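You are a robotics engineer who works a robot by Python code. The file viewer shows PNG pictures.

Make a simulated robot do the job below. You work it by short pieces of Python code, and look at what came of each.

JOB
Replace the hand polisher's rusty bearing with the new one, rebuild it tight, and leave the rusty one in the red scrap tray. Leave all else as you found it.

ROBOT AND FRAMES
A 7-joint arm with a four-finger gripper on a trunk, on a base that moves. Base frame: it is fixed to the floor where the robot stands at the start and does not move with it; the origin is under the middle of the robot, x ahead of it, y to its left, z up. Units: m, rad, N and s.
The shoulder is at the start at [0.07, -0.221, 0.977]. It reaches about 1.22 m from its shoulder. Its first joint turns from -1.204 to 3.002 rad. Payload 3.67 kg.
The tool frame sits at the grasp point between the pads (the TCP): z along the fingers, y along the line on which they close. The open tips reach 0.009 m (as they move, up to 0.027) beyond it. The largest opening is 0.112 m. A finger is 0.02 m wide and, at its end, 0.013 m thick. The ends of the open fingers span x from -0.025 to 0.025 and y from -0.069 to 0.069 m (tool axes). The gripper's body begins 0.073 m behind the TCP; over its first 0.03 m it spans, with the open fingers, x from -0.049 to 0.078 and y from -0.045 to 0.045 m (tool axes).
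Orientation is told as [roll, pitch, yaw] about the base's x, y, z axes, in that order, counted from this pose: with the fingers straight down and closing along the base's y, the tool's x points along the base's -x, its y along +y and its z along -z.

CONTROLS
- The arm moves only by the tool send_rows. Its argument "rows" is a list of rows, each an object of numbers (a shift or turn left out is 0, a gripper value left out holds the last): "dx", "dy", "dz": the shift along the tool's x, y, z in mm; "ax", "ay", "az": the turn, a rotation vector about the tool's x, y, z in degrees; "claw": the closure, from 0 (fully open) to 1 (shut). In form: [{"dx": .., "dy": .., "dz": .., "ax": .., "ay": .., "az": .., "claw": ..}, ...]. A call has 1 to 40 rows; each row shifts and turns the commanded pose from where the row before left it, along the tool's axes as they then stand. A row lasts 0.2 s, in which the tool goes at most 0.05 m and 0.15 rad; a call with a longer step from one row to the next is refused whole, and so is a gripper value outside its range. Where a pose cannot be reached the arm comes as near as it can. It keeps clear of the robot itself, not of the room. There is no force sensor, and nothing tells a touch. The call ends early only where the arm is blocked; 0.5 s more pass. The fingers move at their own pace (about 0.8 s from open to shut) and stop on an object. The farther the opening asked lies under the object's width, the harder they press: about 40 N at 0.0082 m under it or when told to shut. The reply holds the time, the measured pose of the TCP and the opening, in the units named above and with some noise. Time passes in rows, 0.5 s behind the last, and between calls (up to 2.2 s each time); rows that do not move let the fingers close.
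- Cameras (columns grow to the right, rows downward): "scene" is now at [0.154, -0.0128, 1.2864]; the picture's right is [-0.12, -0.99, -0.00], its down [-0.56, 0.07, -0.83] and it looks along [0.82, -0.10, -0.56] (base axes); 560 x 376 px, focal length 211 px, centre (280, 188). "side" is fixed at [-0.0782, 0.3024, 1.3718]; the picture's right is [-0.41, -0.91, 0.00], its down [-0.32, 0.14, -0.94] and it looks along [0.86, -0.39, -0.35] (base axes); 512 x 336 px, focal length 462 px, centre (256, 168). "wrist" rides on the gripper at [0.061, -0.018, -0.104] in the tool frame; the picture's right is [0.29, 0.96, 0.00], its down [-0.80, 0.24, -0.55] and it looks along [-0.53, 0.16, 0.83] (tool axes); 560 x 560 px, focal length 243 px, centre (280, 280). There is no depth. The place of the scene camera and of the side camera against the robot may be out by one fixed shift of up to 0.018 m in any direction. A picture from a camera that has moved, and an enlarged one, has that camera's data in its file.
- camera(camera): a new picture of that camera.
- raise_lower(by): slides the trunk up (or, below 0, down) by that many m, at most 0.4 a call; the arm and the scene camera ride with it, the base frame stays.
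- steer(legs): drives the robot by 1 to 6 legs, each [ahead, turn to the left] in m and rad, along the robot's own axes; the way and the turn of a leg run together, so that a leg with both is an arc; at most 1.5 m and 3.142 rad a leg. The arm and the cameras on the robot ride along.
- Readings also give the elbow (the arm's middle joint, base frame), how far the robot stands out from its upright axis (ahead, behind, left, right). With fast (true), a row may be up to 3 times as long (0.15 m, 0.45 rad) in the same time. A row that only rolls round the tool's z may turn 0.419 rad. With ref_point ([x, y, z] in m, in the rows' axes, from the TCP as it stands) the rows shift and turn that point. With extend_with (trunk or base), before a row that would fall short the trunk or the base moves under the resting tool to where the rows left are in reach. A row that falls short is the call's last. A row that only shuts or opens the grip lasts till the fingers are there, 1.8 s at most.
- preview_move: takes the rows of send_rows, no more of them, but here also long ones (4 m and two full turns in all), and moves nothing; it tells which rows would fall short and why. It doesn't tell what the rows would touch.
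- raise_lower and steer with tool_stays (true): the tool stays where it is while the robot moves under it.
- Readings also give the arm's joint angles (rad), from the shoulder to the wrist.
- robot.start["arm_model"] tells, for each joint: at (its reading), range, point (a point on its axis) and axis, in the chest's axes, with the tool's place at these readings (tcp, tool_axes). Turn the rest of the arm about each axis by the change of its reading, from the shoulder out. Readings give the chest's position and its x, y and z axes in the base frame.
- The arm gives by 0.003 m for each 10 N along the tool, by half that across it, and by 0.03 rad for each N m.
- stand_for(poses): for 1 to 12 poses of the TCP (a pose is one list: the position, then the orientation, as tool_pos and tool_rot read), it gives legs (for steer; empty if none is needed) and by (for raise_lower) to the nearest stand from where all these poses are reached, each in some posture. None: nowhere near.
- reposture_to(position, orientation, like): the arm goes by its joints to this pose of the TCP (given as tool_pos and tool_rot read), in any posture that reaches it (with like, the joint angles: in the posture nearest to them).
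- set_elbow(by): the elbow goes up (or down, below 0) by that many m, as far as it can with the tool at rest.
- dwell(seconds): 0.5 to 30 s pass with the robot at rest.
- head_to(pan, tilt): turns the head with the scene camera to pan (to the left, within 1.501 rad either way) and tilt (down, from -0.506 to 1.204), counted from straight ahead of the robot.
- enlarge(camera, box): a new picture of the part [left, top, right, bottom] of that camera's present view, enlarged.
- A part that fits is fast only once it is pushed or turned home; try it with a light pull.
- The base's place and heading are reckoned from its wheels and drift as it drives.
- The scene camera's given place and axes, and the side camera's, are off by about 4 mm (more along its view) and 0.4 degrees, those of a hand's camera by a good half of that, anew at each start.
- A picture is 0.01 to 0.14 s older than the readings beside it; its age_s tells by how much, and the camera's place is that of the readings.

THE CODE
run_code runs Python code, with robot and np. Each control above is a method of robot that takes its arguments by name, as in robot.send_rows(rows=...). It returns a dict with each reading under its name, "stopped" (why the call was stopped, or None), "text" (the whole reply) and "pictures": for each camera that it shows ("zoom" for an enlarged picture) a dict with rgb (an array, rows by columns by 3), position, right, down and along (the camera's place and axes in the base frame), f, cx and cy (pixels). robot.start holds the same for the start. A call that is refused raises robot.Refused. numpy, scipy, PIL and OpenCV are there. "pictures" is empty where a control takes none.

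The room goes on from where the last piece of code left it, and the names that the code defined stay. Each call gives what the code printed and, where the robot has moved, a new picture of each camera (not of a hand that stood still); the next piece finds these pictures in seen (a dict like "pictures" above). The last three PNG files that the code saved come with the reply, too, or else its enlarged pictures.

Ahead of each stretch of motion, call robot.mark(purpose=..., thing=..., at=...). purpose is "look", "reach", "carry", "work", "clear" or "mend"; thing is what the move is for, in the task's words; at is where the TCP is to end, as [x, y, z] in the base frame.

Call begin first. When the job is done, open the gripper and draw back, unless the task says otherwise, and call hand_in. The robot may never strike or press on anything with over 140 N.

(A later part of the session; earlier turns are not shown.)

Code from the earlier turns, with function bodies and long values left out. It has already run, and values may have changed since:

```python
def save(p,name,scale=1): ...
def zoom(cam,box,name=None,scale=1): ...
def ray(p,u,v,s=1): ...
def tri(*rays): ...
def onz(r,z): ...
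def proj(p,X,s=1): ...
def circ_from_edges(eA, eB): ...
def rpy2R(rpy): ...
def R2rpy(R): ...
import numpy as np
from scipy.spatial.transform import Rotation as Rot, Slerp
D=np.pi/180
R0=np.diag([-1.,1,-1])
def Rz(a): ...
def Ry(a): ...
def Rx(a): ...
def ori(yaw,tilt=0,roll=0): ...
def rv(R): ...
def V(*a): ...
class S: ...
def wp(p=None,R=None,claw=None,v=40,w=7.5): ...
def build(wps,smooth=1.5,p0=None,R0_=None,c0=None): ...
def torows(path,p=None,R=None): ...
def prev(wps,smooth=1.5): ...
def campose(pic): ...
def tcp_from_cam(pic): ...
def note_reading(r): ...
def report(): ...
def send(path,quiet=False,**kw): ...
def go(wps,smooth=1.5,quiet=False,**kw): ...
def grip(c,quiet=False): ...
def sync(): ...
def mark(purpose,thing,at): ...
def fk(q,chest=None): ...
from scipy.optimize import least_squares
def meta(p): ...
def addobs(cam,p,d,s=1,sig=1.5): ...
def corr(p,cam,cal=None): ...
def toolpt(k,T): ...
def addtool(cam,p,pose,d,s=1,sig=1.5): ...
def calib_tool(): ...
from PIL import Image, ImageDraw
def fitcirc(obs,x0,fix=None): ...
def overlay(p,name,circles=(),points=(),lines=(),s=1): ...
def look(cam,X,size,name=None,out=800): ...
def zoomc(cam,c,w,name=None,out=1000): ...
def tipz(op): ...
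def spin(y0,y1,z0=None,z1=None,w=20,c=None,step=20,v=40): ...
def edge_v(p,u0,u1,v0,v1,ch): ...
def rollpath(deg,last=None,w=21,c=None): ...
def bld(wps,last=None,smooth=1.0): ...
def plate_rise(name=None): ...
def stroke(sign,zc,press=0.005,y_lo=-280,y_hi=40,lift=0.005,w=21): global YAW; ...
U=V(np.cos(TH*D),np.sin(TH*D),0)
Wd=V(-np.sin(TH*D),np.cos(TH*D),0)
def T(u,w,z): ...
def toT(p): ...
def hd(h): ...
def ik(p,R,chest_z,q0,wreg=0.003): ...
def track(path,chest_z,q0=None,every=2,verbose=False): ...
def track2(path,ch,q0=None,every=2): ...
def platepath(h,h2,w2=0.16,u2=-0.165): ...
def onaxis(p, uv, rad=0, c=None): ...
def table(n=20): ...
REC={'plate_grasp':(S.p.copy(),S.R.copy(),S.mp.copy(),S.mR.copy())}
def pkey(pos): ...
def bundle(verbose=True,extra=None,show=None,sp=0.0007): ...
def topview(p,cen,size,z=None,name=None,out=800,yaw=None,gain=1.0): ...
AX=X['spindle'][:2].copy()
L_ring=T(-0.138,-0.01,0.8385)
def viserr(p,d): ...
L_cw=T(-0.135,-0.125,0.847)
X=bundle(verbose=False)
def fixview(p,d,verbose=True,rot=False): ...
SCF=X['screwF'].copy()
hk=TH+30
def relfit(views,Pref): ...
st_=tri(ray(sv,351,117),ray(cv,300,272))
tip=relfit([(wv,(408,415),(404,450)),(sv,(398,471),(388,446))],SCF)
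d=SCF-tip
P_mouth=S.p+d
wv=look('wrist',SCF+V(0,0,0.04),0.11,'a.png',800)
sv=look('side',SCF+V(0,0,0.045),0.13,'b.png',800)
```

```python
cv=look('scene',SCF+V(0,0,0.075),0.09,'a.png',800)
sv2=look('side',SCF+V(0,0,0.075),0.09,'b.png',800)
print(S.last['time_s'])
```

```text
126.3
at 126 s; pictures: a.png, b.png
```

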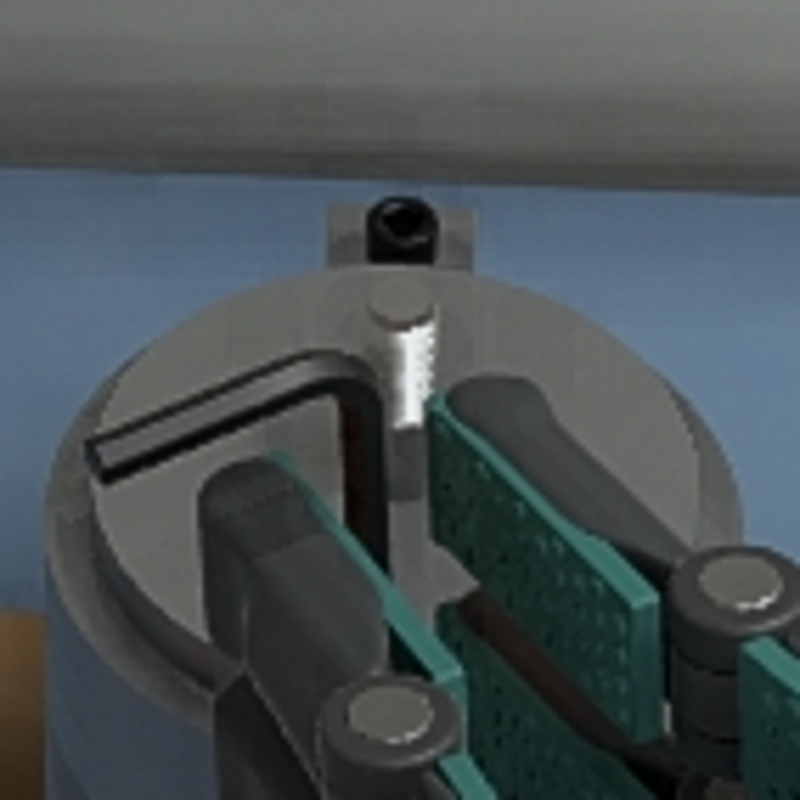

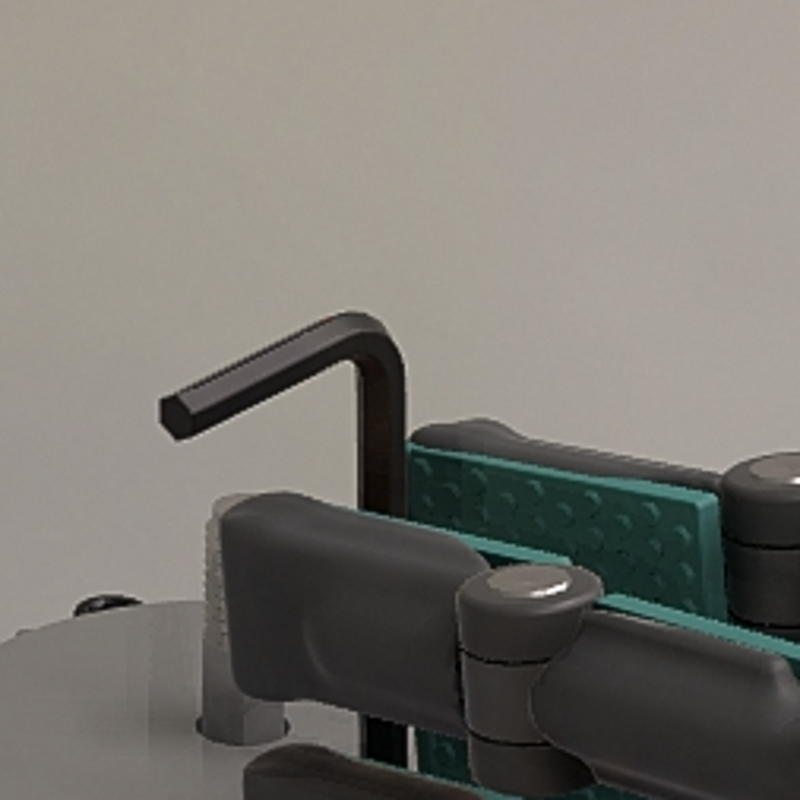

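```python
KL=0.0914;KS=0.0325
def keypts(tip,head,lean):
    "lean: (towards short arm, sideways) in degrees; returns tip, corner, short tip"
    R=Rz(head*D)@Ry(lean[0]*D)@Rx(-lean[1]*D)
    return tip,tip+R@V(0,0,KL),tip+R@V(KS,0,KL),R
def linedist(p,A,B,uv):
    a=proj(p,A);b=proj(p,B);t=(b-a)/np.linalg.norm(b-a); d=(np.array(uv)-a); z=(A-p['position'])@p['along']
    return (d[0]*t[1]-d[1]*t[0])*z/p['f']*1000
def fitkey(tip,head,longs,shorts,ends,freetip=False):
    def f(x):
        t,c,s,R=keypts(tip+x[3:6]/1000,x[0],x[1:3]); r=[]
        for p,uv in longs: r.append(linedist(p,t,c,uv))
        for p,uv in shorts: r.append(linedist(p,c,s,uv))
        for p,uv in ends: r+=list((proj(p,s)-uv)*((s-p['position'])@p['along'])/p['f']*1000)
        return np.array(r+list(x[3:6]*(0.05 if freetip else 0.7)))
    s=least_squares(f,[head,0,0,0,0,0]); print('head %.1f lean %.2f %.2f tip shift'%tuple(s.x[:3]),s.x[3:].round(2),'res',s.fun.round(2)); return s.x
tip0=SCF-V(0,0,0.0039)
x=fitkey(tip0,109.7,[(sv2,(381,480)),(cv,(364,490))],[(sv2,(300,356)),(cv,(270,391))],[(sv2,(176,416)),(cv,(98,462))])
t,c_,s_,R=keypts(tip0,x[0],x[1:3])
for zz in (0.03,0.069): print(S.R.T@(t+R@V(0,0,zz)-S.p)*1000)
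```

```text
head 109.4 lean 4.33 2.01 tip shift [-0.07  0.16  0.39] res [-0.1   0.14 -0.22  0.15  0.05  0.28 -0.01 -0.2  -0.05  0.11  0.27]
[15.1392  2.6141 21.0951]
[-23.1592   5.5609  14.3462]
at 126 s; pictures: none, as the robot has not moved
```

```python
grip(0.76)
cv=look('scene',SCF+V(0,0,0.075),0.09,'a.png',800)
sv2=look('side',SCF+V(0,0,0.075),0.09,'b.png',800)
```

```text
t 126.9 stopped None | meas [ 0.674  -0.1174  0.9644] rpy [ -0.95 -82.21  20.76] | meas-cmd mm [-0.4   0.54  0.27] deg [-0.05 -0.24  0.11] | open 0.0261 
   q [ 1.201  0.995  1.395  2.281 -0.461  1.002 -1.393] elbow [0.338, -0.6371, 1.1205] chest z 1.2366 base [-0.023, 0.0029, -0.001]
at 127 s; pictures: scene, wrist, side, a.png, b.png
```

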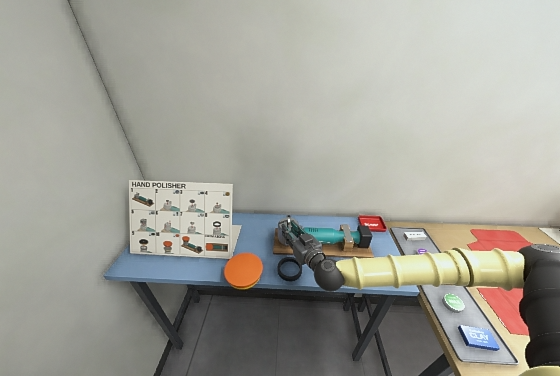

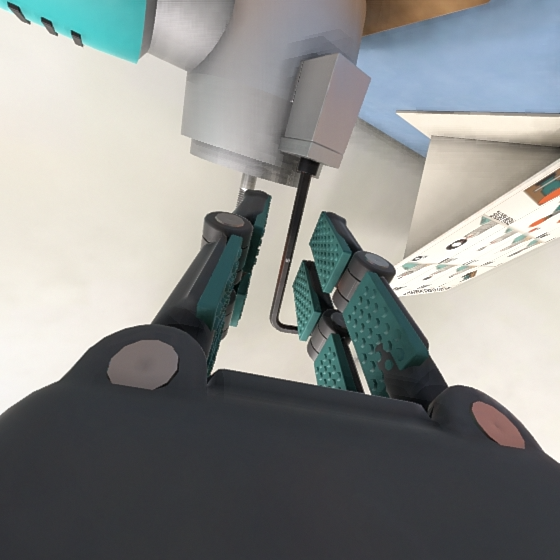

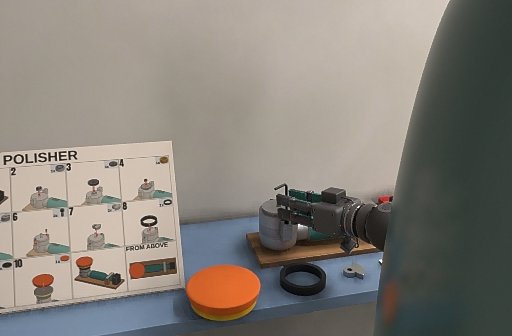

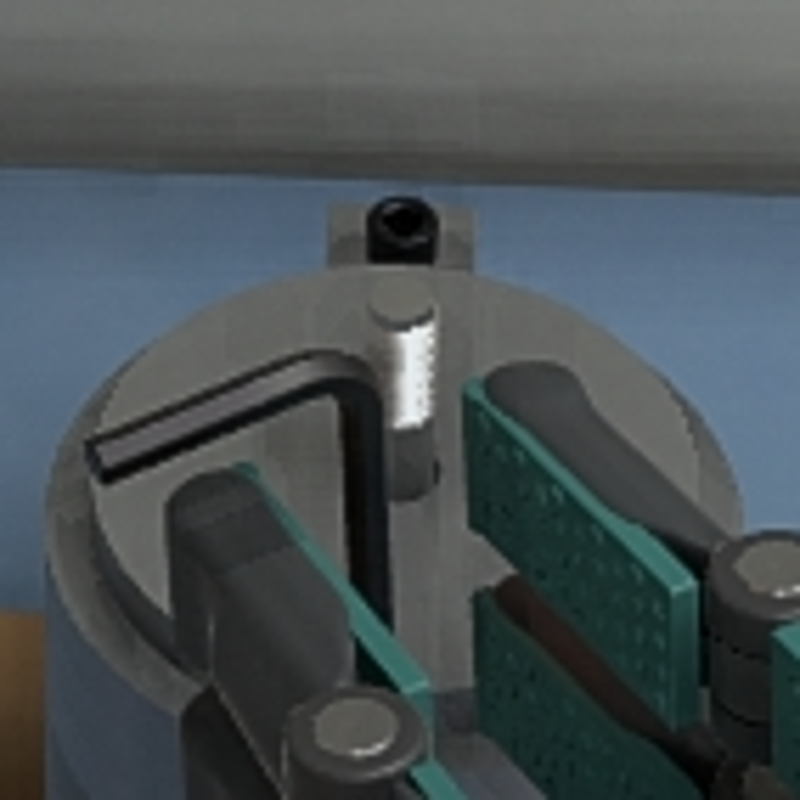

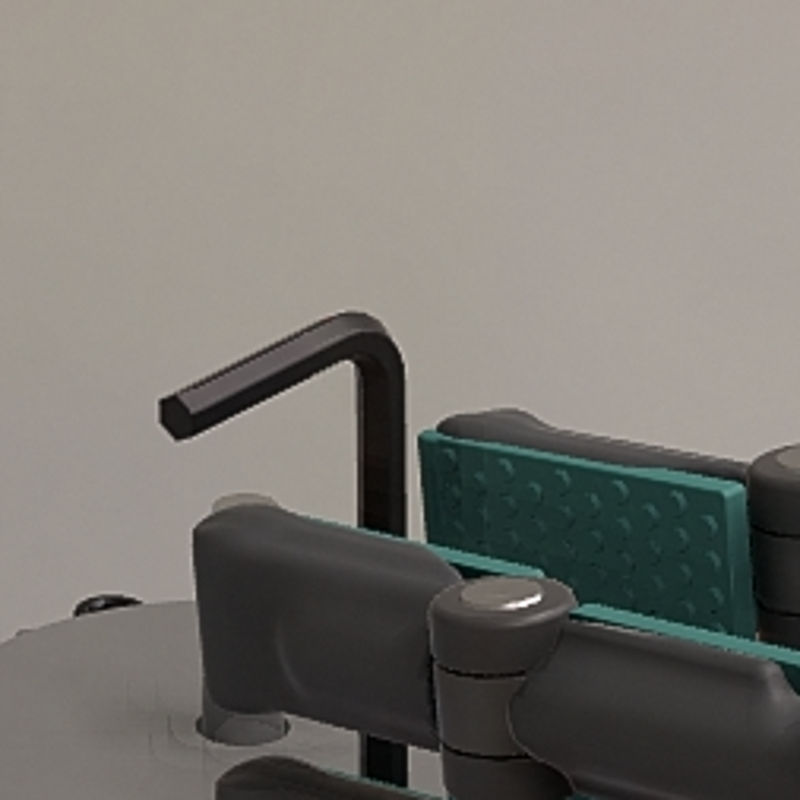

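```python
src=open('lib.py').read()
i0=src.index('def build(');i1=src.index('def torows(')
exec(src[i0:i1].replace("wl=w['w'] if pure else min(w['w'],8.2)","wl=w['w']"))
def go(wps,smooth=1.5,quiet=False,**kw):
    path=build(wps,smooth); rows=torows(path)
    big=any(np.linalg.norm([r.get(k,0) for k in('ax','ay','az')])>8.5 for r in rows)
    if big: kw['fast']=True
    return send(path,quiet,**kw)
t,c_,s_,Rk=keypts(tip0+x[3:6]/1000,x[0],x[1:3])
Rg=Rk@R0; KOFF=V(0.015,0,0.006)
G2=c_-Rg@KOFF; print(G2)
mark('reach','hex key by its bend',G2)
back=S.p-S.R[:,2]*0.04
w=[wp(back,v=15),wp(back+V(-0.012,0,0.04),ori(hk,68,25),v=25,w=12),wp(T(-0.125,-0.005,1.06),ori(hk,42,110),w=14),wp(T(-0.085,0.012,1.085),ori(hk,15,200),w=14),wp(G2-Rg[:,2]*0.065,Rg,0.8,w=14),wp(G2-Rg[:,2]*0.04,v=14)]
path=build(w,2); print(len(path),robot.preview_move(rows=torows(path))['text'])
qs,e,el=track2(path,V(-0.023,0.003,1.235)); print(e,qs[-1].round(2),qs.min(0).round(2),el[:,2].min(),el[-1])
```

```text
[ 0.6822 -0.0909  1.0126]
27 every row is in reach
2.457975683954209e-05 [1.27 0.61 2.02 1.91 1.34 1.94 2.42] [ 1.2   0.61  1.39  1.91 -0.47  0.99 -1.39] 1.0946485407691007 [ 0.4765 -0.49    1.1196]
at 127 s; pictures: scene, wrist, side
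```

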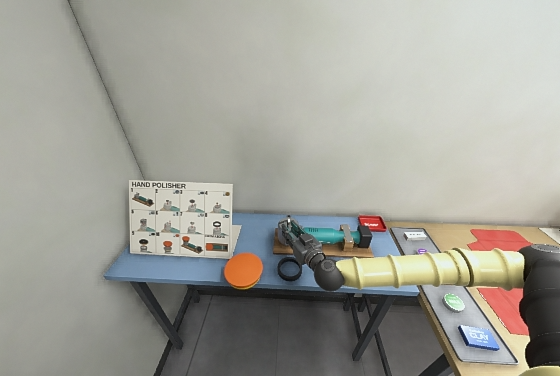

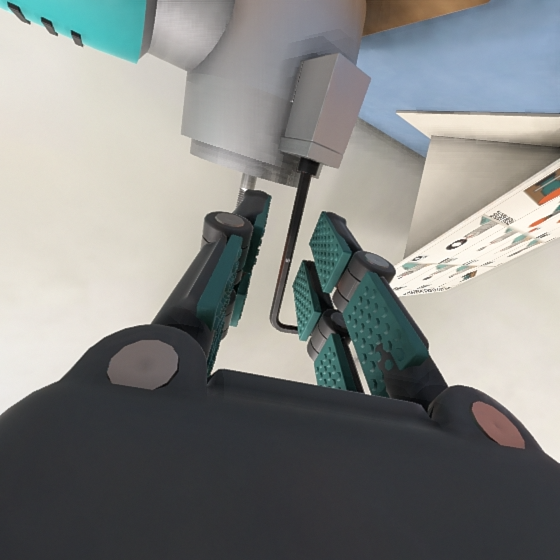

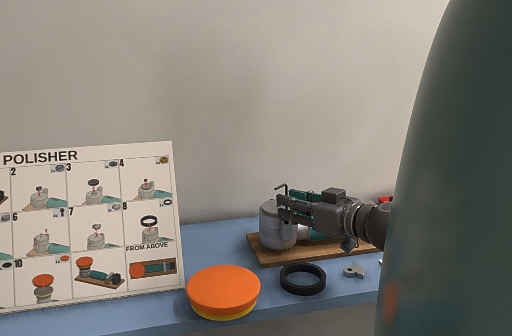

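```python
def boxpts(lo,hi,n=0.006):
    g=[np.linspace(lo[i],hi[i],max(2,int((hi[i]-lo[i])/n)+1)) for i in range(3)]
    P=np.stack(np.meshgrid(*g,indexing='ij'),-1).reshape(-1,3)
    on=(np.isclose(P,lo)|np.isclose(P,hi)).any(1); return P[on]
def handpts(claw,op=None):
    op=0.112*(1-claw) if op is None else op; tz=tipz(op); out=[]
    for s in (1,-1):
        for a,b in ((0.005,0.025),(-0.025,-0.005)):
            P=boxpts([a,op/2,tz-0.045],[b,op/2+0.013,tz],0.004); P[:,1]*=s; out.append(P)
            P=boxpts([a,op/2+0.003,tz-0.06],[b,op/2+0.021,tz-0.042]); P[:,1]*=s; out.append(P)
    out+= [boxpts([-0.03,-0.045,-0.14],[0.03,0.045,-0.073],0.01),boxpts([-0.05,-0.02,-0.13],[-0.03,0.02,-0.09],0.01),boxpts([0.05,-0.038,-0.135],[0.092,0,-0.097],0.008),boxpts([-0.05,-0.05,-0.28],[0.05,0.05,-0.17],0.02)]
    return np.concatenate(out)
def d_seg(P,A,B,r=0):
    t=np.clip((P-A)@(B-A)/((B-A)@(B-A)),0,1); return np.linalg.norm(P-A-t[:,None]*(B-A),axis=1)-r
def d_cyl(P,c,r,ztop):
    a=np.linalg.norm(P[:,:2]-np.array(c)[:2],axis=1)-r; b=P[:,2]-ztop
    return np.where((a>0)&(b>0),np.hypot(a,b),np.maximum(a,b))
def d_box(P,lo,hi):
    Q=np.stack([(P[:,:2]-AX)@U[:2],(P[:,:2]-AX)@Wd[:2],P[:,2]],1); d=np.maximum(np.array(lo)-Q,Q-np.array(hi))
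    return np.linalg.norm(np.maximum(d,0),axis=1)+np.minimum(d.max(1),0)
OBST={'table':lambda P:d_box(P,[-0.204,-0.46,0.78],[0.18,0.7,0.820]),'wall':lambda P:d_box(P,[0.19,-2,0],[1,2,3]),
 'board':lambda P:d_box(P,[-0.069,-0.35,0.8],[0.069,0.06,0.833]),'body':lambda P:d_box(P,[-0.035,-0.28,0.8],[0.035,-0.04,0.91]),'strap':lambda P:d_box(P,[-0.052,-0.26,0.8],[0.052,-0.22,0.9]),
 'battery':lambda P:d_box(P,[-0.035,-0.34,0.8],[0.035,-0.28,0.92]),'head':lambda P:d_cyl(P,AX,0.044,0.93),'spindle':lambda P:d_cyl(P,AX,0.005,0.9585),'lugs':lambda P:d_box(P,[-0.067,-0.01,0.87],[0.067,0.01,0.915]),
 'sheet':lambda P:d_box(P,[-0.097,0.224,0.8],[0.0,0.66,1.14]),'plate':lambda P:d_cyl(P,T(-0.17,0.16,0),0.069,0.865),'ring':lambda P:d_cyl(P,L_ring,0.047,0.84),'cw':lambda P:d_cyl(P,L_cw,0.03,0.833)}
def clear(path,extra={},skip=(),op=None,lim=0.02):
    ob=dict(OBST);ob.update(extra); best={}
    prevp=(S.p,S.R,S.c)
    for i,(p,R,c) in enumerate(path):
        for f_ in (0.5,1):
            pp=prevp[0]+(p-prevp[0])*f_; RR=prevp[1]@Rot.from_rotvec(rv(prevp[1].T@R)*f_).as_matrix()
            P=handpts(c,op)@RR.T+pp
            for k,f in ob.items():
                if k in skip: continue
                d=f(P).min()
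                if k not in best or d<best[k][0]: best[k]=(d,i)
        prevp=(p,R,c)
    print('clearance mm',{k:(round(float(v[0])*1000,1),v[1]) for k,v in best.items() if v[0]<lim},'of',len(path))
    return min(v[0] for v in best.values())
keyob={'key':lambda P:np.minimum(d_seg(P,t,c_,0.003),d_seg(P,c_,s_,0.003))}
print([round(float(keyob['key'](handpts(c)@R.T+p).min())*1000) for p,R,c in path])
if clear(path,keyob)>0.003:
    go(w,smooth=2)
    wv=look('wrist',c_-V(0,0,0.02),0.09,'a.png',800)
    sv=look('side',SCF+V(0,0,0.075),0.14,'b.png',800)
```

```text
[5, 5, 15, 23, 26, 31, 34, 35, 36, 40, 44, 47, 48, 47, 46, 46, 47, 48, 49, 48, 47, 45, 44, 41, 32, 23, 20]
clearance mm {'head': (7.2, 0), 'key': (4.6, 0)} of 27
t 132.8 stopped None | meas [ 0.6789 -0.0856  1.0537] rpy [ -1.7    4.42 109.47] | meas-cmd mm [-0.96  2.97  1.26] deg [-0.19  0.26  0.02] | open 0.0232 
   q [1.538 0.665 1.684 1.911 1.504 1.709 2.464] elbow [0.4796, -0.512, 1.2265] chest z 1.2389 base [-0.023, 0.0029, -0.001]
at 133 s; pictures: scene, wrist, side, a.png, b.png
```

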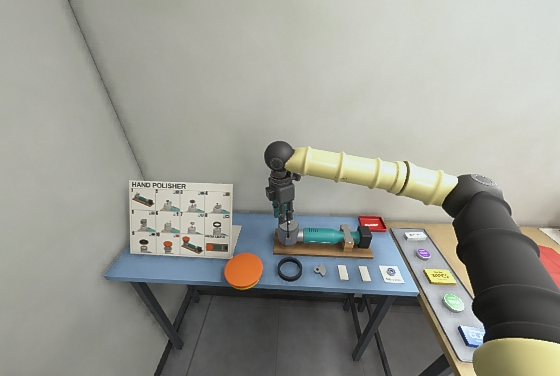

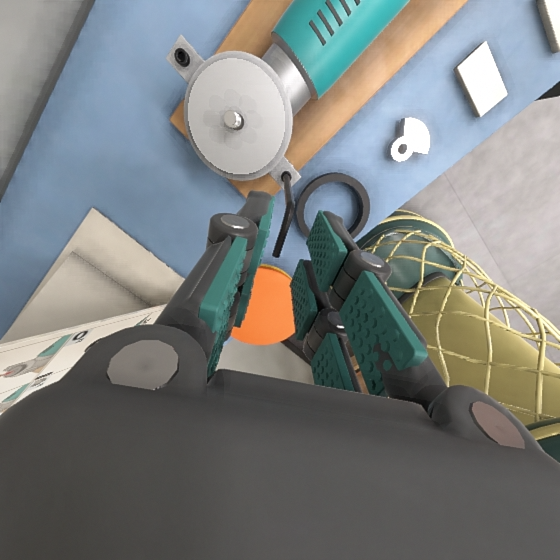

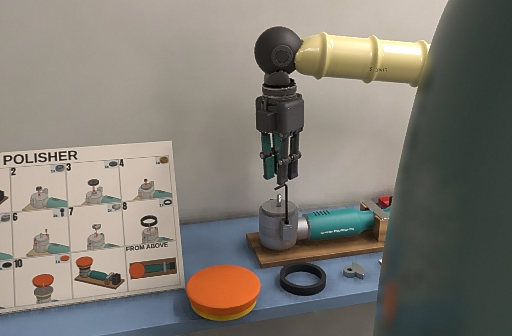

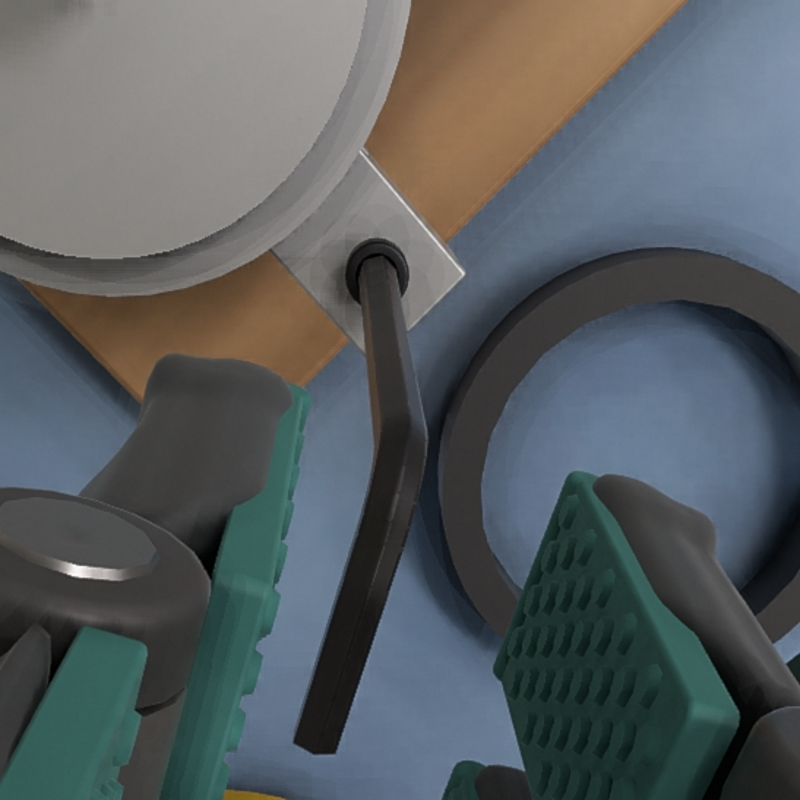

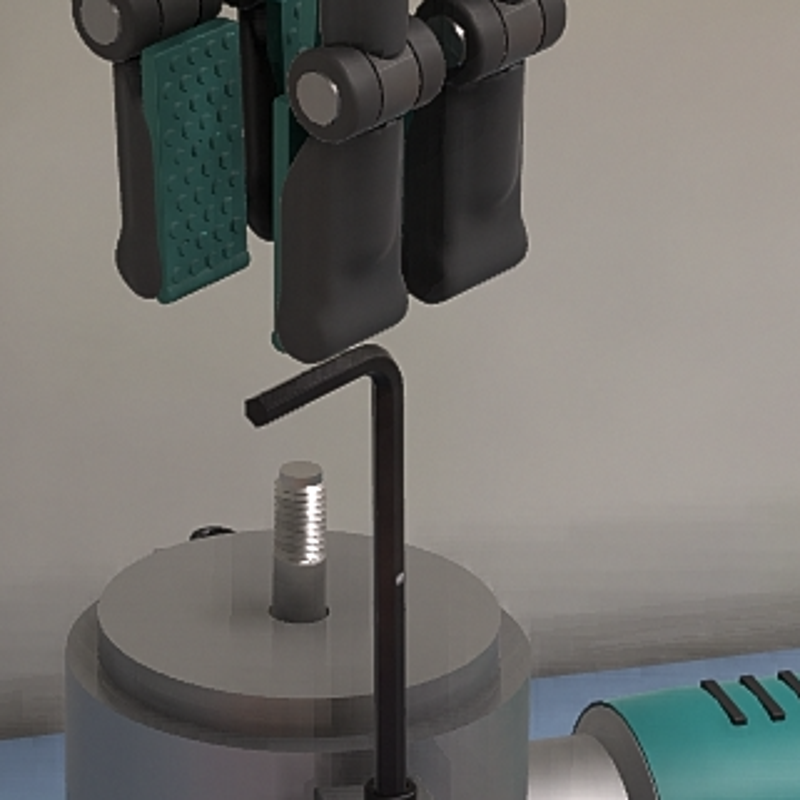

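```python
q,tp=fixview(wv,[(SCF,(378,271)),(X['earF fr'],(466,272))])
print(S.R.T@(onz(ray(q,316,748),s_[2])-tp)*1000, S.R.T@(s_-S.p)*1000)
go([wp(G2,Rg,0.86,v=12)],smooth=1.5)
grip(1.0)
wv=look('wrist',SCF+V(0,0,0.01),0.06,'a.png',800)
sv=look('side',SCF+V(0,0,0.055),0.14,'b.png',800)
```

```text
shift [ 0.56 -1.05 -0.15] res px [ 0.2  0.7 -0.2 -1.1] true-cmd [-0.4   1.92  1.11]
[-18.0785   1.1736  47.0287] [-17.5  -0.   46. ]
t 134.4 stopped None | meas [ 0.682  -0.0887  1.013 ] rpy [ -2.19   4.61 109.48] | meas-cmd mm [-0.24  2.17  0.42] deg [-0.21 -0.26  0.08] | open 0.0156 
   q [1.492 0.672 1.66  1.913 1.447 1.669 2.459] elbow [0.475, -0.5159, 1.2069] chest z 1.2391 base [-0.023, 0.0029, -0.001]
t 135.0 stopped None | meas [ 0.6821 -0.0883  1.013 ] rpy [ -2.13   4.63 109.47] | meas-cmd mm [-0.12  2.62  0.42] deg [-0.25 -0.21  0.06] | open 0.0052 
   q [1.492 0.67  1.66  1.911 1.449 1.669 2.461] elbow [0.477, -0.515, 1.2057] chest z 1.2391 base [-0.023, 0.0029, -0.001]
at 135 s; pictures: scene, wrist, side, a.png, b.png
```

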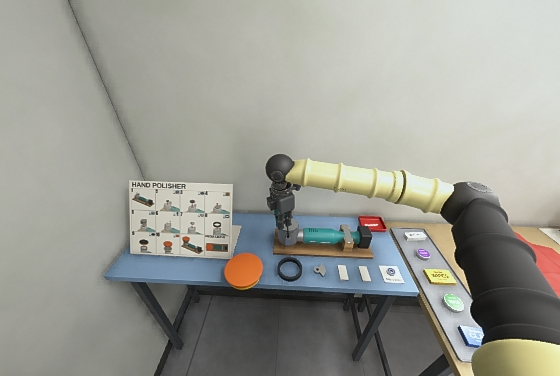

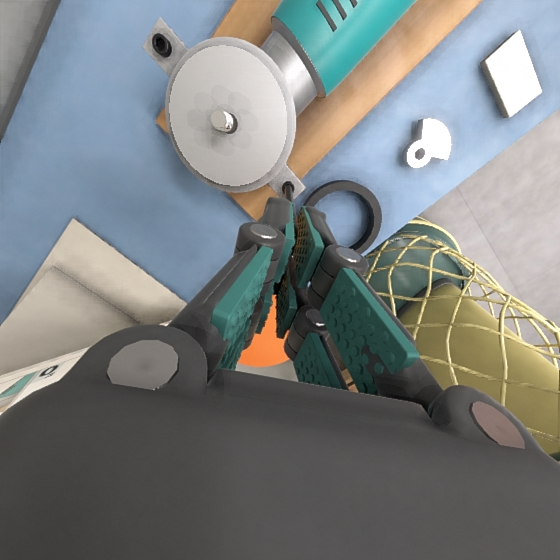

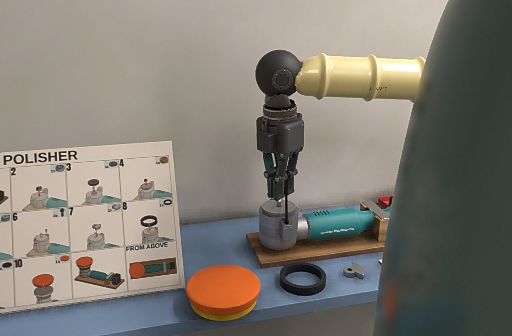

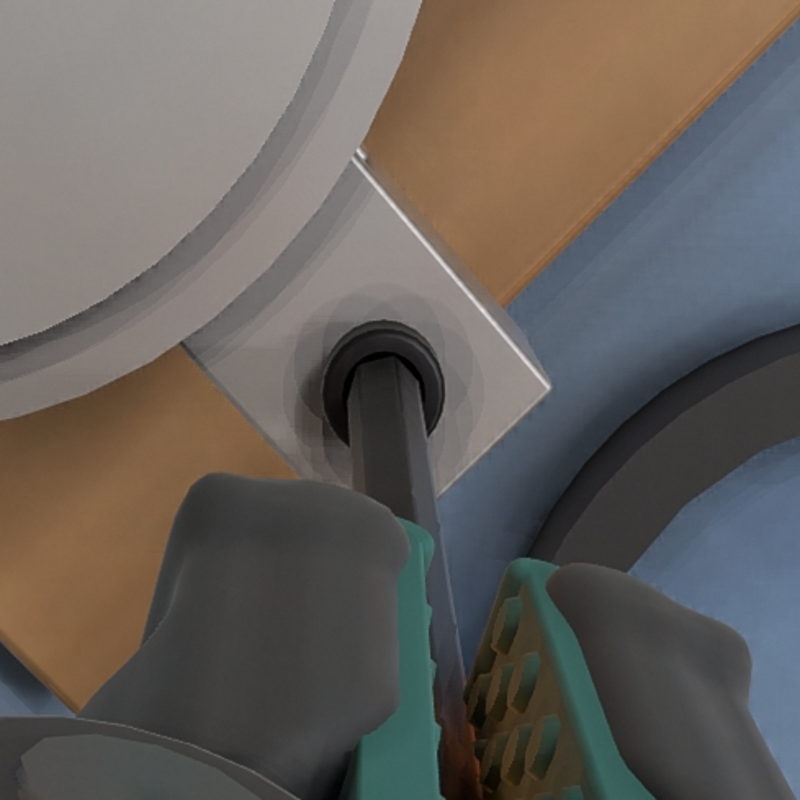

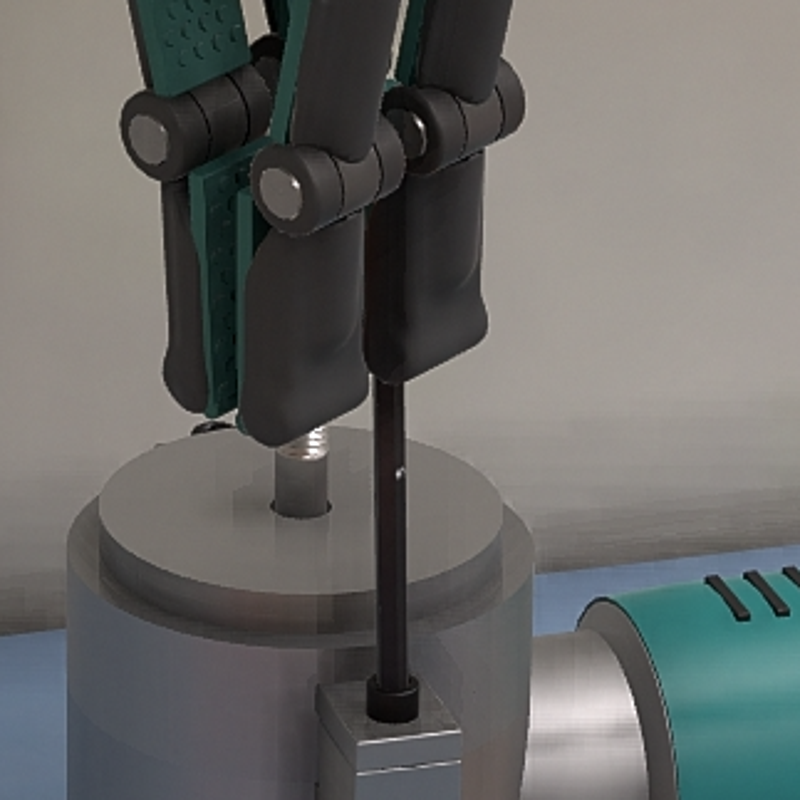

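```python
def toolray(p,uv):
    o,d=ray(p,*uv); return S.mR.T@(o-S.mp),S.mR.T@d
def tool_at(p,uv,z):
    o,d=toolray(p,uv); return o+d*(z-o[2])/d[2]
mouthV=tool_at(wv,(385,391),0.0940); print('mouth in tool',mouthV*1000)
print('key axis near pads',tool_at(wv,(397,470),0.06)*1000)
tipV=mouthV+V(0,0,0.0039)
tipC=S.p+S.R@tipV; print(tipC,SCF)
def keypose(yaw,tip): R=ori(yaw); return tip-R@tipV,R
def keyturn(y0,y1,tip0_,tip1_=None,w=20,last=None,c=1.0):
    tip1_=tip0_ if tip1_ is None else tip1_
    n=int(np.ceil(abs(y1-y0)/w+1)); wt=np.ones(n)
    if n>2: wt[0]=wt[-1]=0.5
    a=np.cumsum(wt)/wt.sum()
    return [(*keypose(y0+(y1-y0)*s,tip0_+(tip1_-tip0_)*s),c) for s in a]
KY=-250.5
mark('work','undo the front screw with the hex key',keypose(KY,tipC)[0])
tipP=tipC-V(0,0,0.0015)
sl=Slerp([0,1],Rot.from_matrix(np.array([S.R,ori(KY)])))
pa=[(tipC+(tipP-tipC)*s-sl(s).as_matrix()@tipV,sl(s).as_matrix(),1.0) for s in (0.2,0.5,0.8,1)]
pa+=keyturn(KY,KY+35,tipP,w=5); KY+=35
send(pa)
wv=look('wrist',SCF+V(0,0,0.01),0.06,'a.png',800)
sv=look('side',SCF+V(0,0,0.055),0.14,'b.png',800)
```

```text
mouth in tool [16.5047  0.1127 94.    ]
key axis near pads [19.1016 -0.9775 60.    ]
[ 0.6933 -0.1123  0.9163] [ 0.6929 -0.111   0.9202]
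t 137.7 stopped None | meas [ 0.6782 -0.101   1.0155] rpy [ -0.02   0.09 144.41] | meas-cmd mm [-1.72  1.58  2.81] deg [-0.04 -0.08 -0.09] | open 0.0052 
   q [1.482 0.707 1.681 1.897 1.522 1.642 1.808] elbow [0.463, -0.5312, 1.2046] chest z 1.2372 base [-0.023, 0.0029, -0.001]
at 138 s; pictures: scene, wrist, side, a.png, b.png
```

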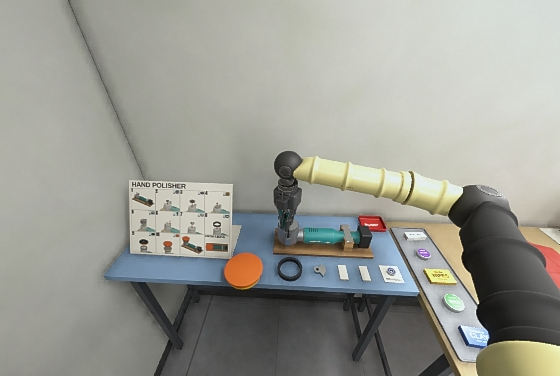

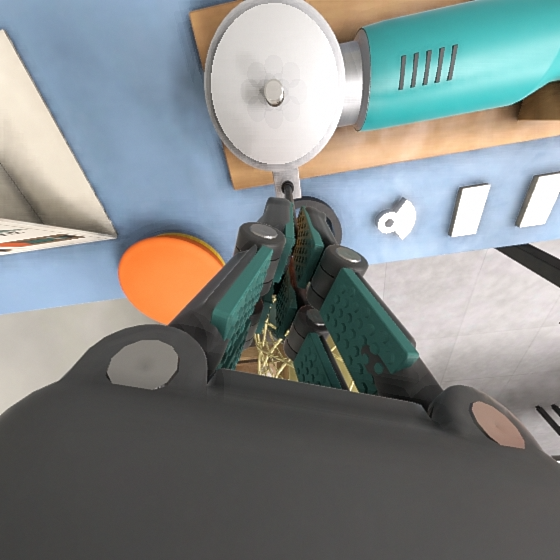

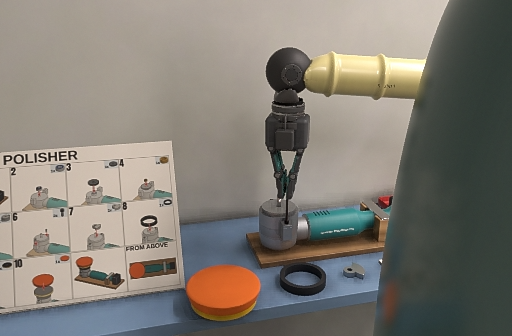

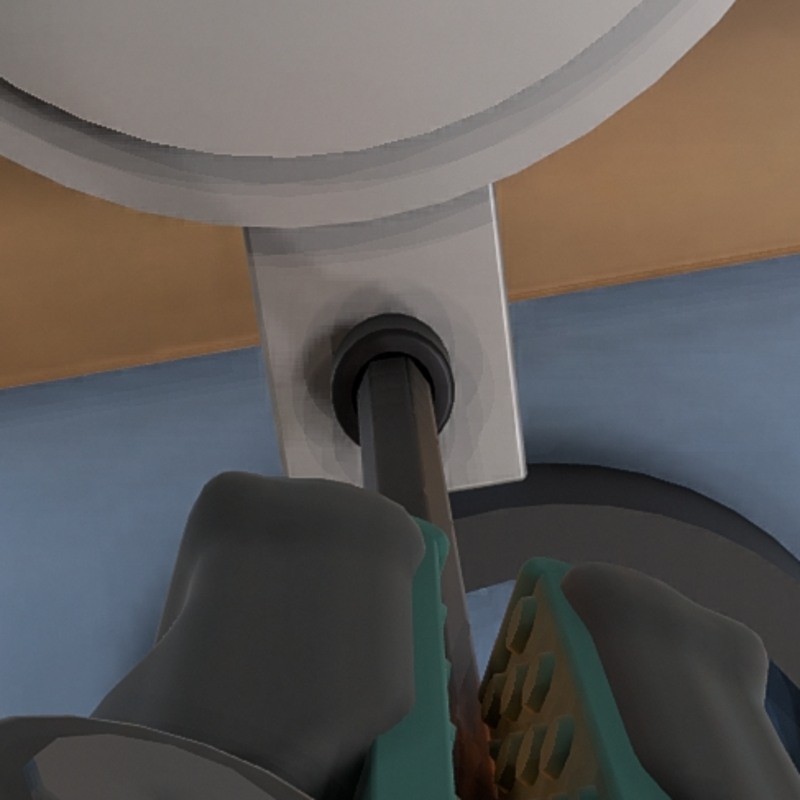

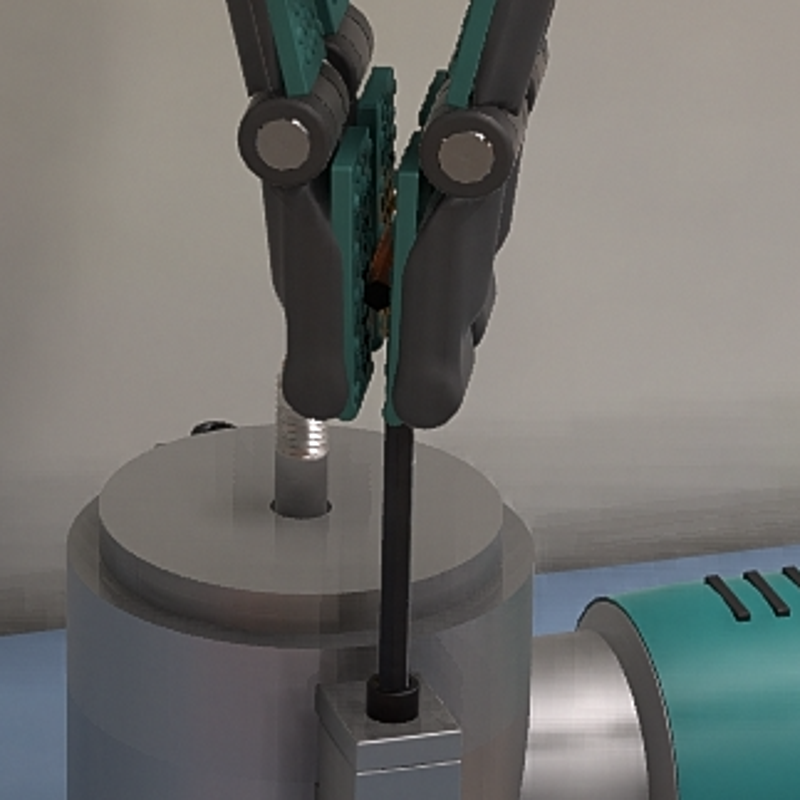

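```python
s0=look('side',SCF,0.03,'a.png',600)
tipP2=tipP+V(0,0,0.0008)
send(keyturn(KY,44.5,tipP,tipP2),fast=True); KY=44.5; tipP=tipP2
s1=look('side',SCF,0.03,'b.png',600)
wv=look('wrist',SCF+V(0,0,0.002),0.03,'c.png',600)
```

```text
t 140.9 stopped None | meas [ 0.7065 -0.0999  1.015 ] rpy [ 0.44  0.16 44.46] | meas-cmd mm [1.37 0.88 1.58] deg [ 0.2   0.42 -0.04] | open 0.0052 
   q [ 1.529  0.682  1.632  1.826  1.555  1.613 -2.777] elbow [0.475, -0.5214, 1.2175] chest z 1.234 base [-0.023, 0.0029, -0.001]
at 141 s; pictures: scene, wrist, side, a.png, b.png, c.png
```

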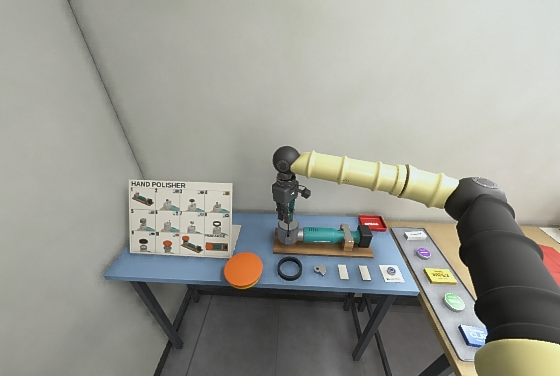

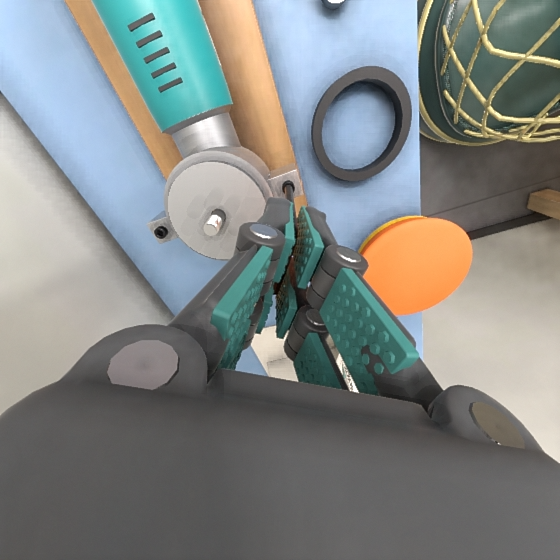

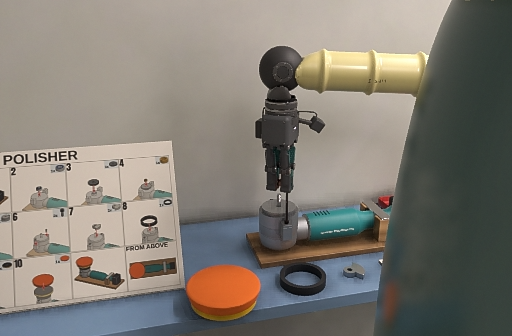

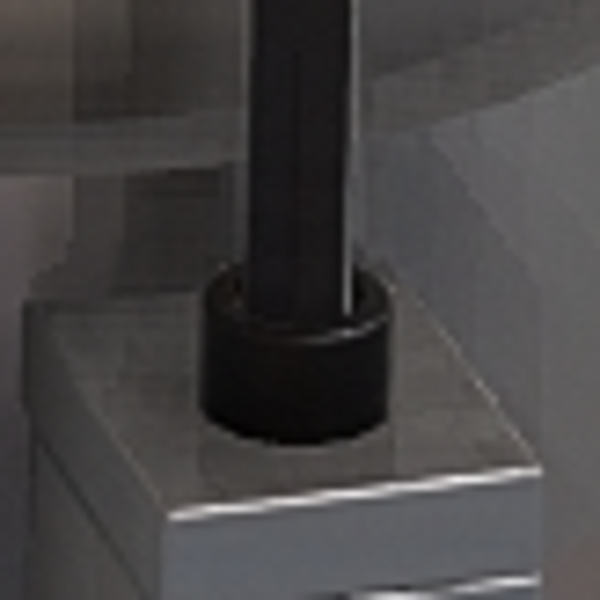

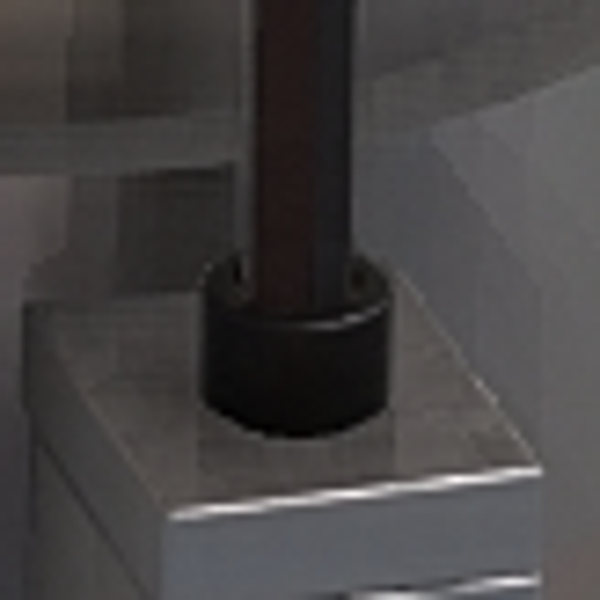

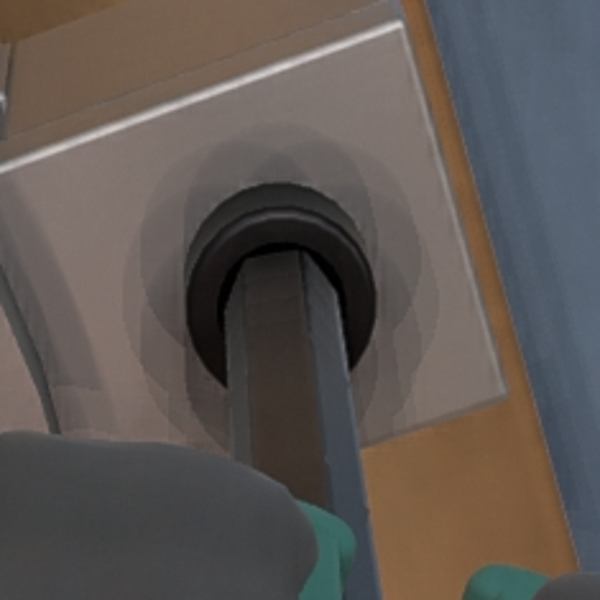

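```python
from scipy.ndimage import map_coordinates, gaussian_filter
from scipy.spatial import ConvexHull
def toolpic(p):
    q=dict(p); q['position']=S.mR.T@(p['position']-S.mp)
    for k in('right','down','along'): q[k]=S.mR.T@p[k]
    return q
def projn(p,P):
    d=P-p['position'];z=d@p['along']; return np.stack([p['cx']+p['f']*(d@p['right'])/z,p['cy']+p['f']*(d@p['down'])/z],1)
def findhead(ztool,guess=None,name=None,r=0.0048,h=0.0055):
    "centre of the screw head's top, in the tool frame, with the key held upright"
    guess=V(tipV[0],tipV[1],ztool) if guess is None else guess
    p=look('wrist',S.mp+S.mR@guess,0.03,None,600); q=toolpic(p)
    g=gaussian_filter(np.asarray(p['rgb']).astype(float).mean(2),1.5); g=np.log(g+8)
    th=np.linspace(0,2*np.pi,120,endpoint=False); C=np.stack([r*np.cos(th),r*np.sin(th),0*th],1)
    uv=np.concatenate([projn(q,guess+C+V(0,0,0.0003)),projn(q,guess+C+V(0,0,h))]); H=uv[ConvexHull(uv).vertices]
    cen=projn(q,guess[None])[0]; tg=np.roll(H,-1,0)-np.roll(H,1,0); n=np.stack([tg[:,1],-tg[:,0]],1); n/=np.linalg.norm(n,axis=1)[:,None]
    n*=np.sign(((H-H.mean(0))*n).sum(1))[:,None]
    kd=projn(q,(guess-V(0,0,0.02))[None])[0]-cen; kd/=np.linalg.norm(kd)
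    keep=(n@kd)<0.35; H=H[keep];n=n[keep]
    def score(d,k=0): 
        a=H+d+n*(3+k);b=H+d-n*(3-k); return np.minimum(map_coordinates(g,[a[:,1]-.5,a[:,0]-.5],order=1)-map_coordinates(g,[b[:,1]-.5,b[:,0]-.5],order=1),0.8).mean()
    best=max(((score(V(i,j)),i,j) for i in range(-70,71,3) for j in range(-70,71,3)))
    best=max(((score(V(i,j),k),i,j,k) for i in np.arange(best[1]-3,best[1]+3.1,0.5) for j in np.arange(best[2]-3,best[2]+3.1,0.5) for k in (-2,-1,0,1,2)))
    d=V(best[1],best[2]); c=tool_at(p,cen+d,ztool)
    if name:
        im=Image.fromarray((255*np.clip(np.asarray(p['rgb'])/255.*1.6,0,1)**0.7).astype(np.uint8)); dr=ImageDraw.Draw(im)
        for u in (H+d+n*best[3])[::3]: dr.ellipse([u[0]-1,u[1]-1,u[0]+1,u[1]+1],fill=(0,255,0))
        im.save(name)
    print('head in tool',np.round(c*1000,2),'score %.2f'%best[0],'k',best[3]); return c,best[0]
def screw_rise(name=None):
    p=look('side',SCF,0.03,name,600); g=np.asarray(p['rgb']).astype(float).mean(2)[:,280:315].mean(1)
    top=np.argmax(g[180:350]-gaussian_filter(g,8)[180:350])+180
    i=np.where(g[:480]<30)[0].max()
    return (446-i)/20/0.9,(335-top)/20/0.9
print(screw_rise())
c0,_=findhead(0.0940,name='a.png')
rise=0.0006
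tipH_=tipC+V(0,0,rise+0.0039+0.0025)   # 2.5 mm above the head
pa=[(*keypose(KY,tipP+(tipH_-tipP)*s),1.0) for s in (0.4,1.0)]+keyturn(KY,KY-303,tipH_,w=22); KY-=303
send(pa,fast=True)
c1,_=findhead(tipV[2]+0.0025,name='b.png')
sv=look('side',SCF+V(0,0,0.002),0.03,'c.png',600)
```

```text
(np.float64(0.5), np.float64(0.5555555555555556))
head in tool [16.4  0.2 94. ] score 0.64 k -1
t 144.8 stopped None | meas [ 0.6882 -0.0945  1.0243] rpy [ -0.08  -0.01 101.3 ] | meas-cmd mm [-1.88  1.64  3.09] deg [ 0.02 -0.08 -0.2 ] | open 0.0052 
   q [1.506 0.688 1.672 1.869 1.541 1.642 2.55 ] elbow [0.4696, -0.5244, 1.2133] chest z 1.2345 base [-0.023, 0.0029, -0.001]
head in tool [ 15.26   0.32 100.4 ] score 0.62 k -1
at 145 s; pictures: scene, wrist, side, a.png, b.png, c.png
```

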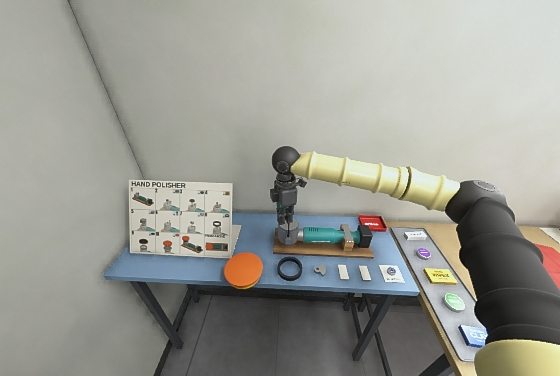

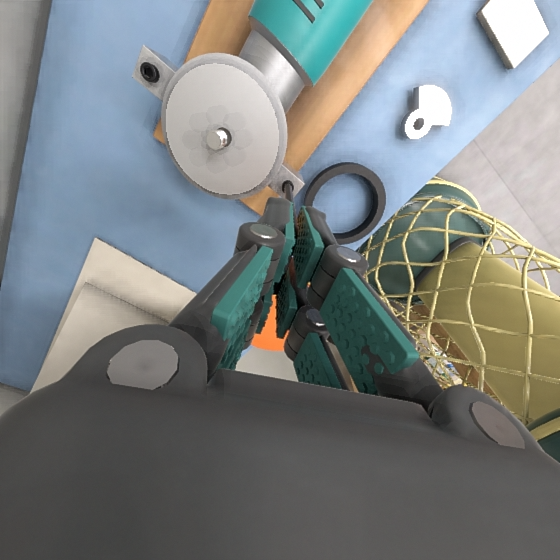

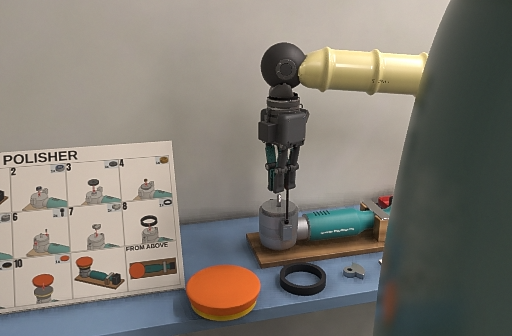

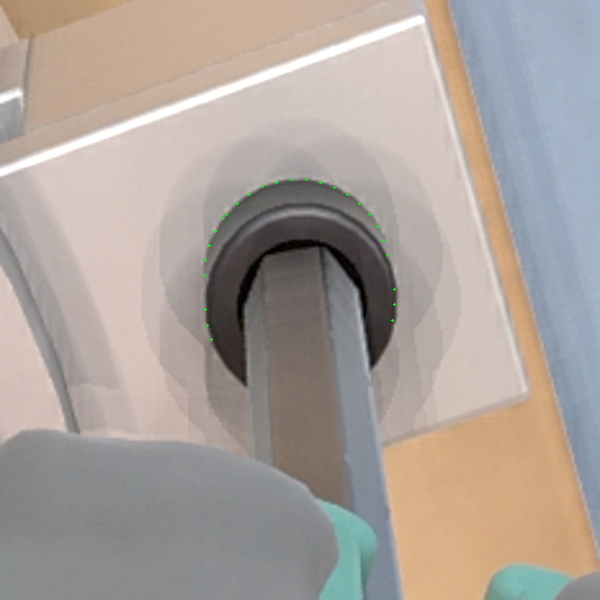

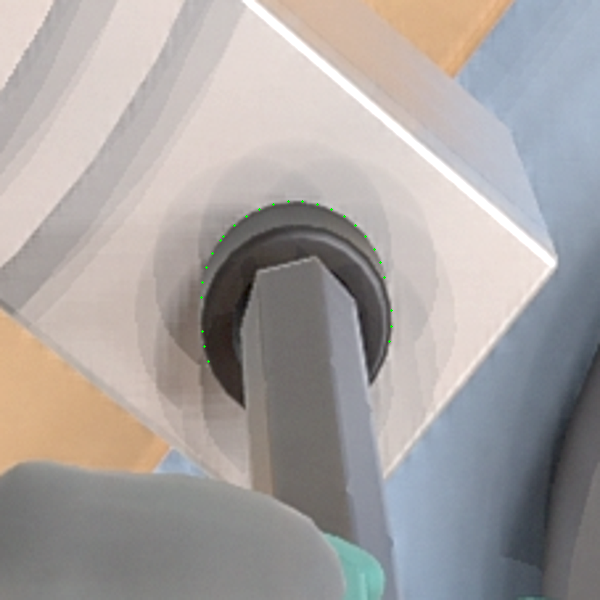

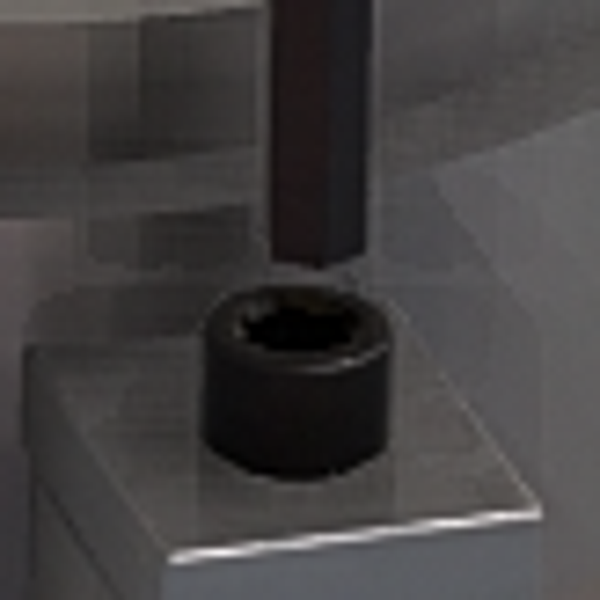

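```python
pw=look('wrist',S.mp+S.mR@V(tipV[0],tipV[1],tipV[2]+0.0025),0.03,None,600)
HEAD=SCF+V(0,0,0.0006)
uvh=proj(pw,S.mp+S.mR@c1); print(uvh, proj(pw,S.mp+S.mR@tipV))
tip=relfit([(pw,uvh,(299,318)),(sv,(297,327),(318,250))],HEAD)
q=toolpic(pw)
for zt in (0.096,0.097,0.098): print(tool_at(pw,(299,318),zt)*1000)
Image.fromarray((255*np.clip(np.asarray(pw['rgb'])/255.*2,0,1)**0.7).astype(np.uint8)).crop((180,180,420,420)).resize((720,720),Image.BICUBIC).save('a.png')
```

```text
[296.9012 325.0732] [301.9022 310.791 ]
offset mm [ 0.51 -1.19  3.82] table [ 0.71 -1.08] res [0.16 0.16]
[16.5317 -0.1054 96.    ]
[16.3243 -0.0086 97.    ]
[16.1169  0.0883 98.    ]
at 145 s; pictures: a.png
```

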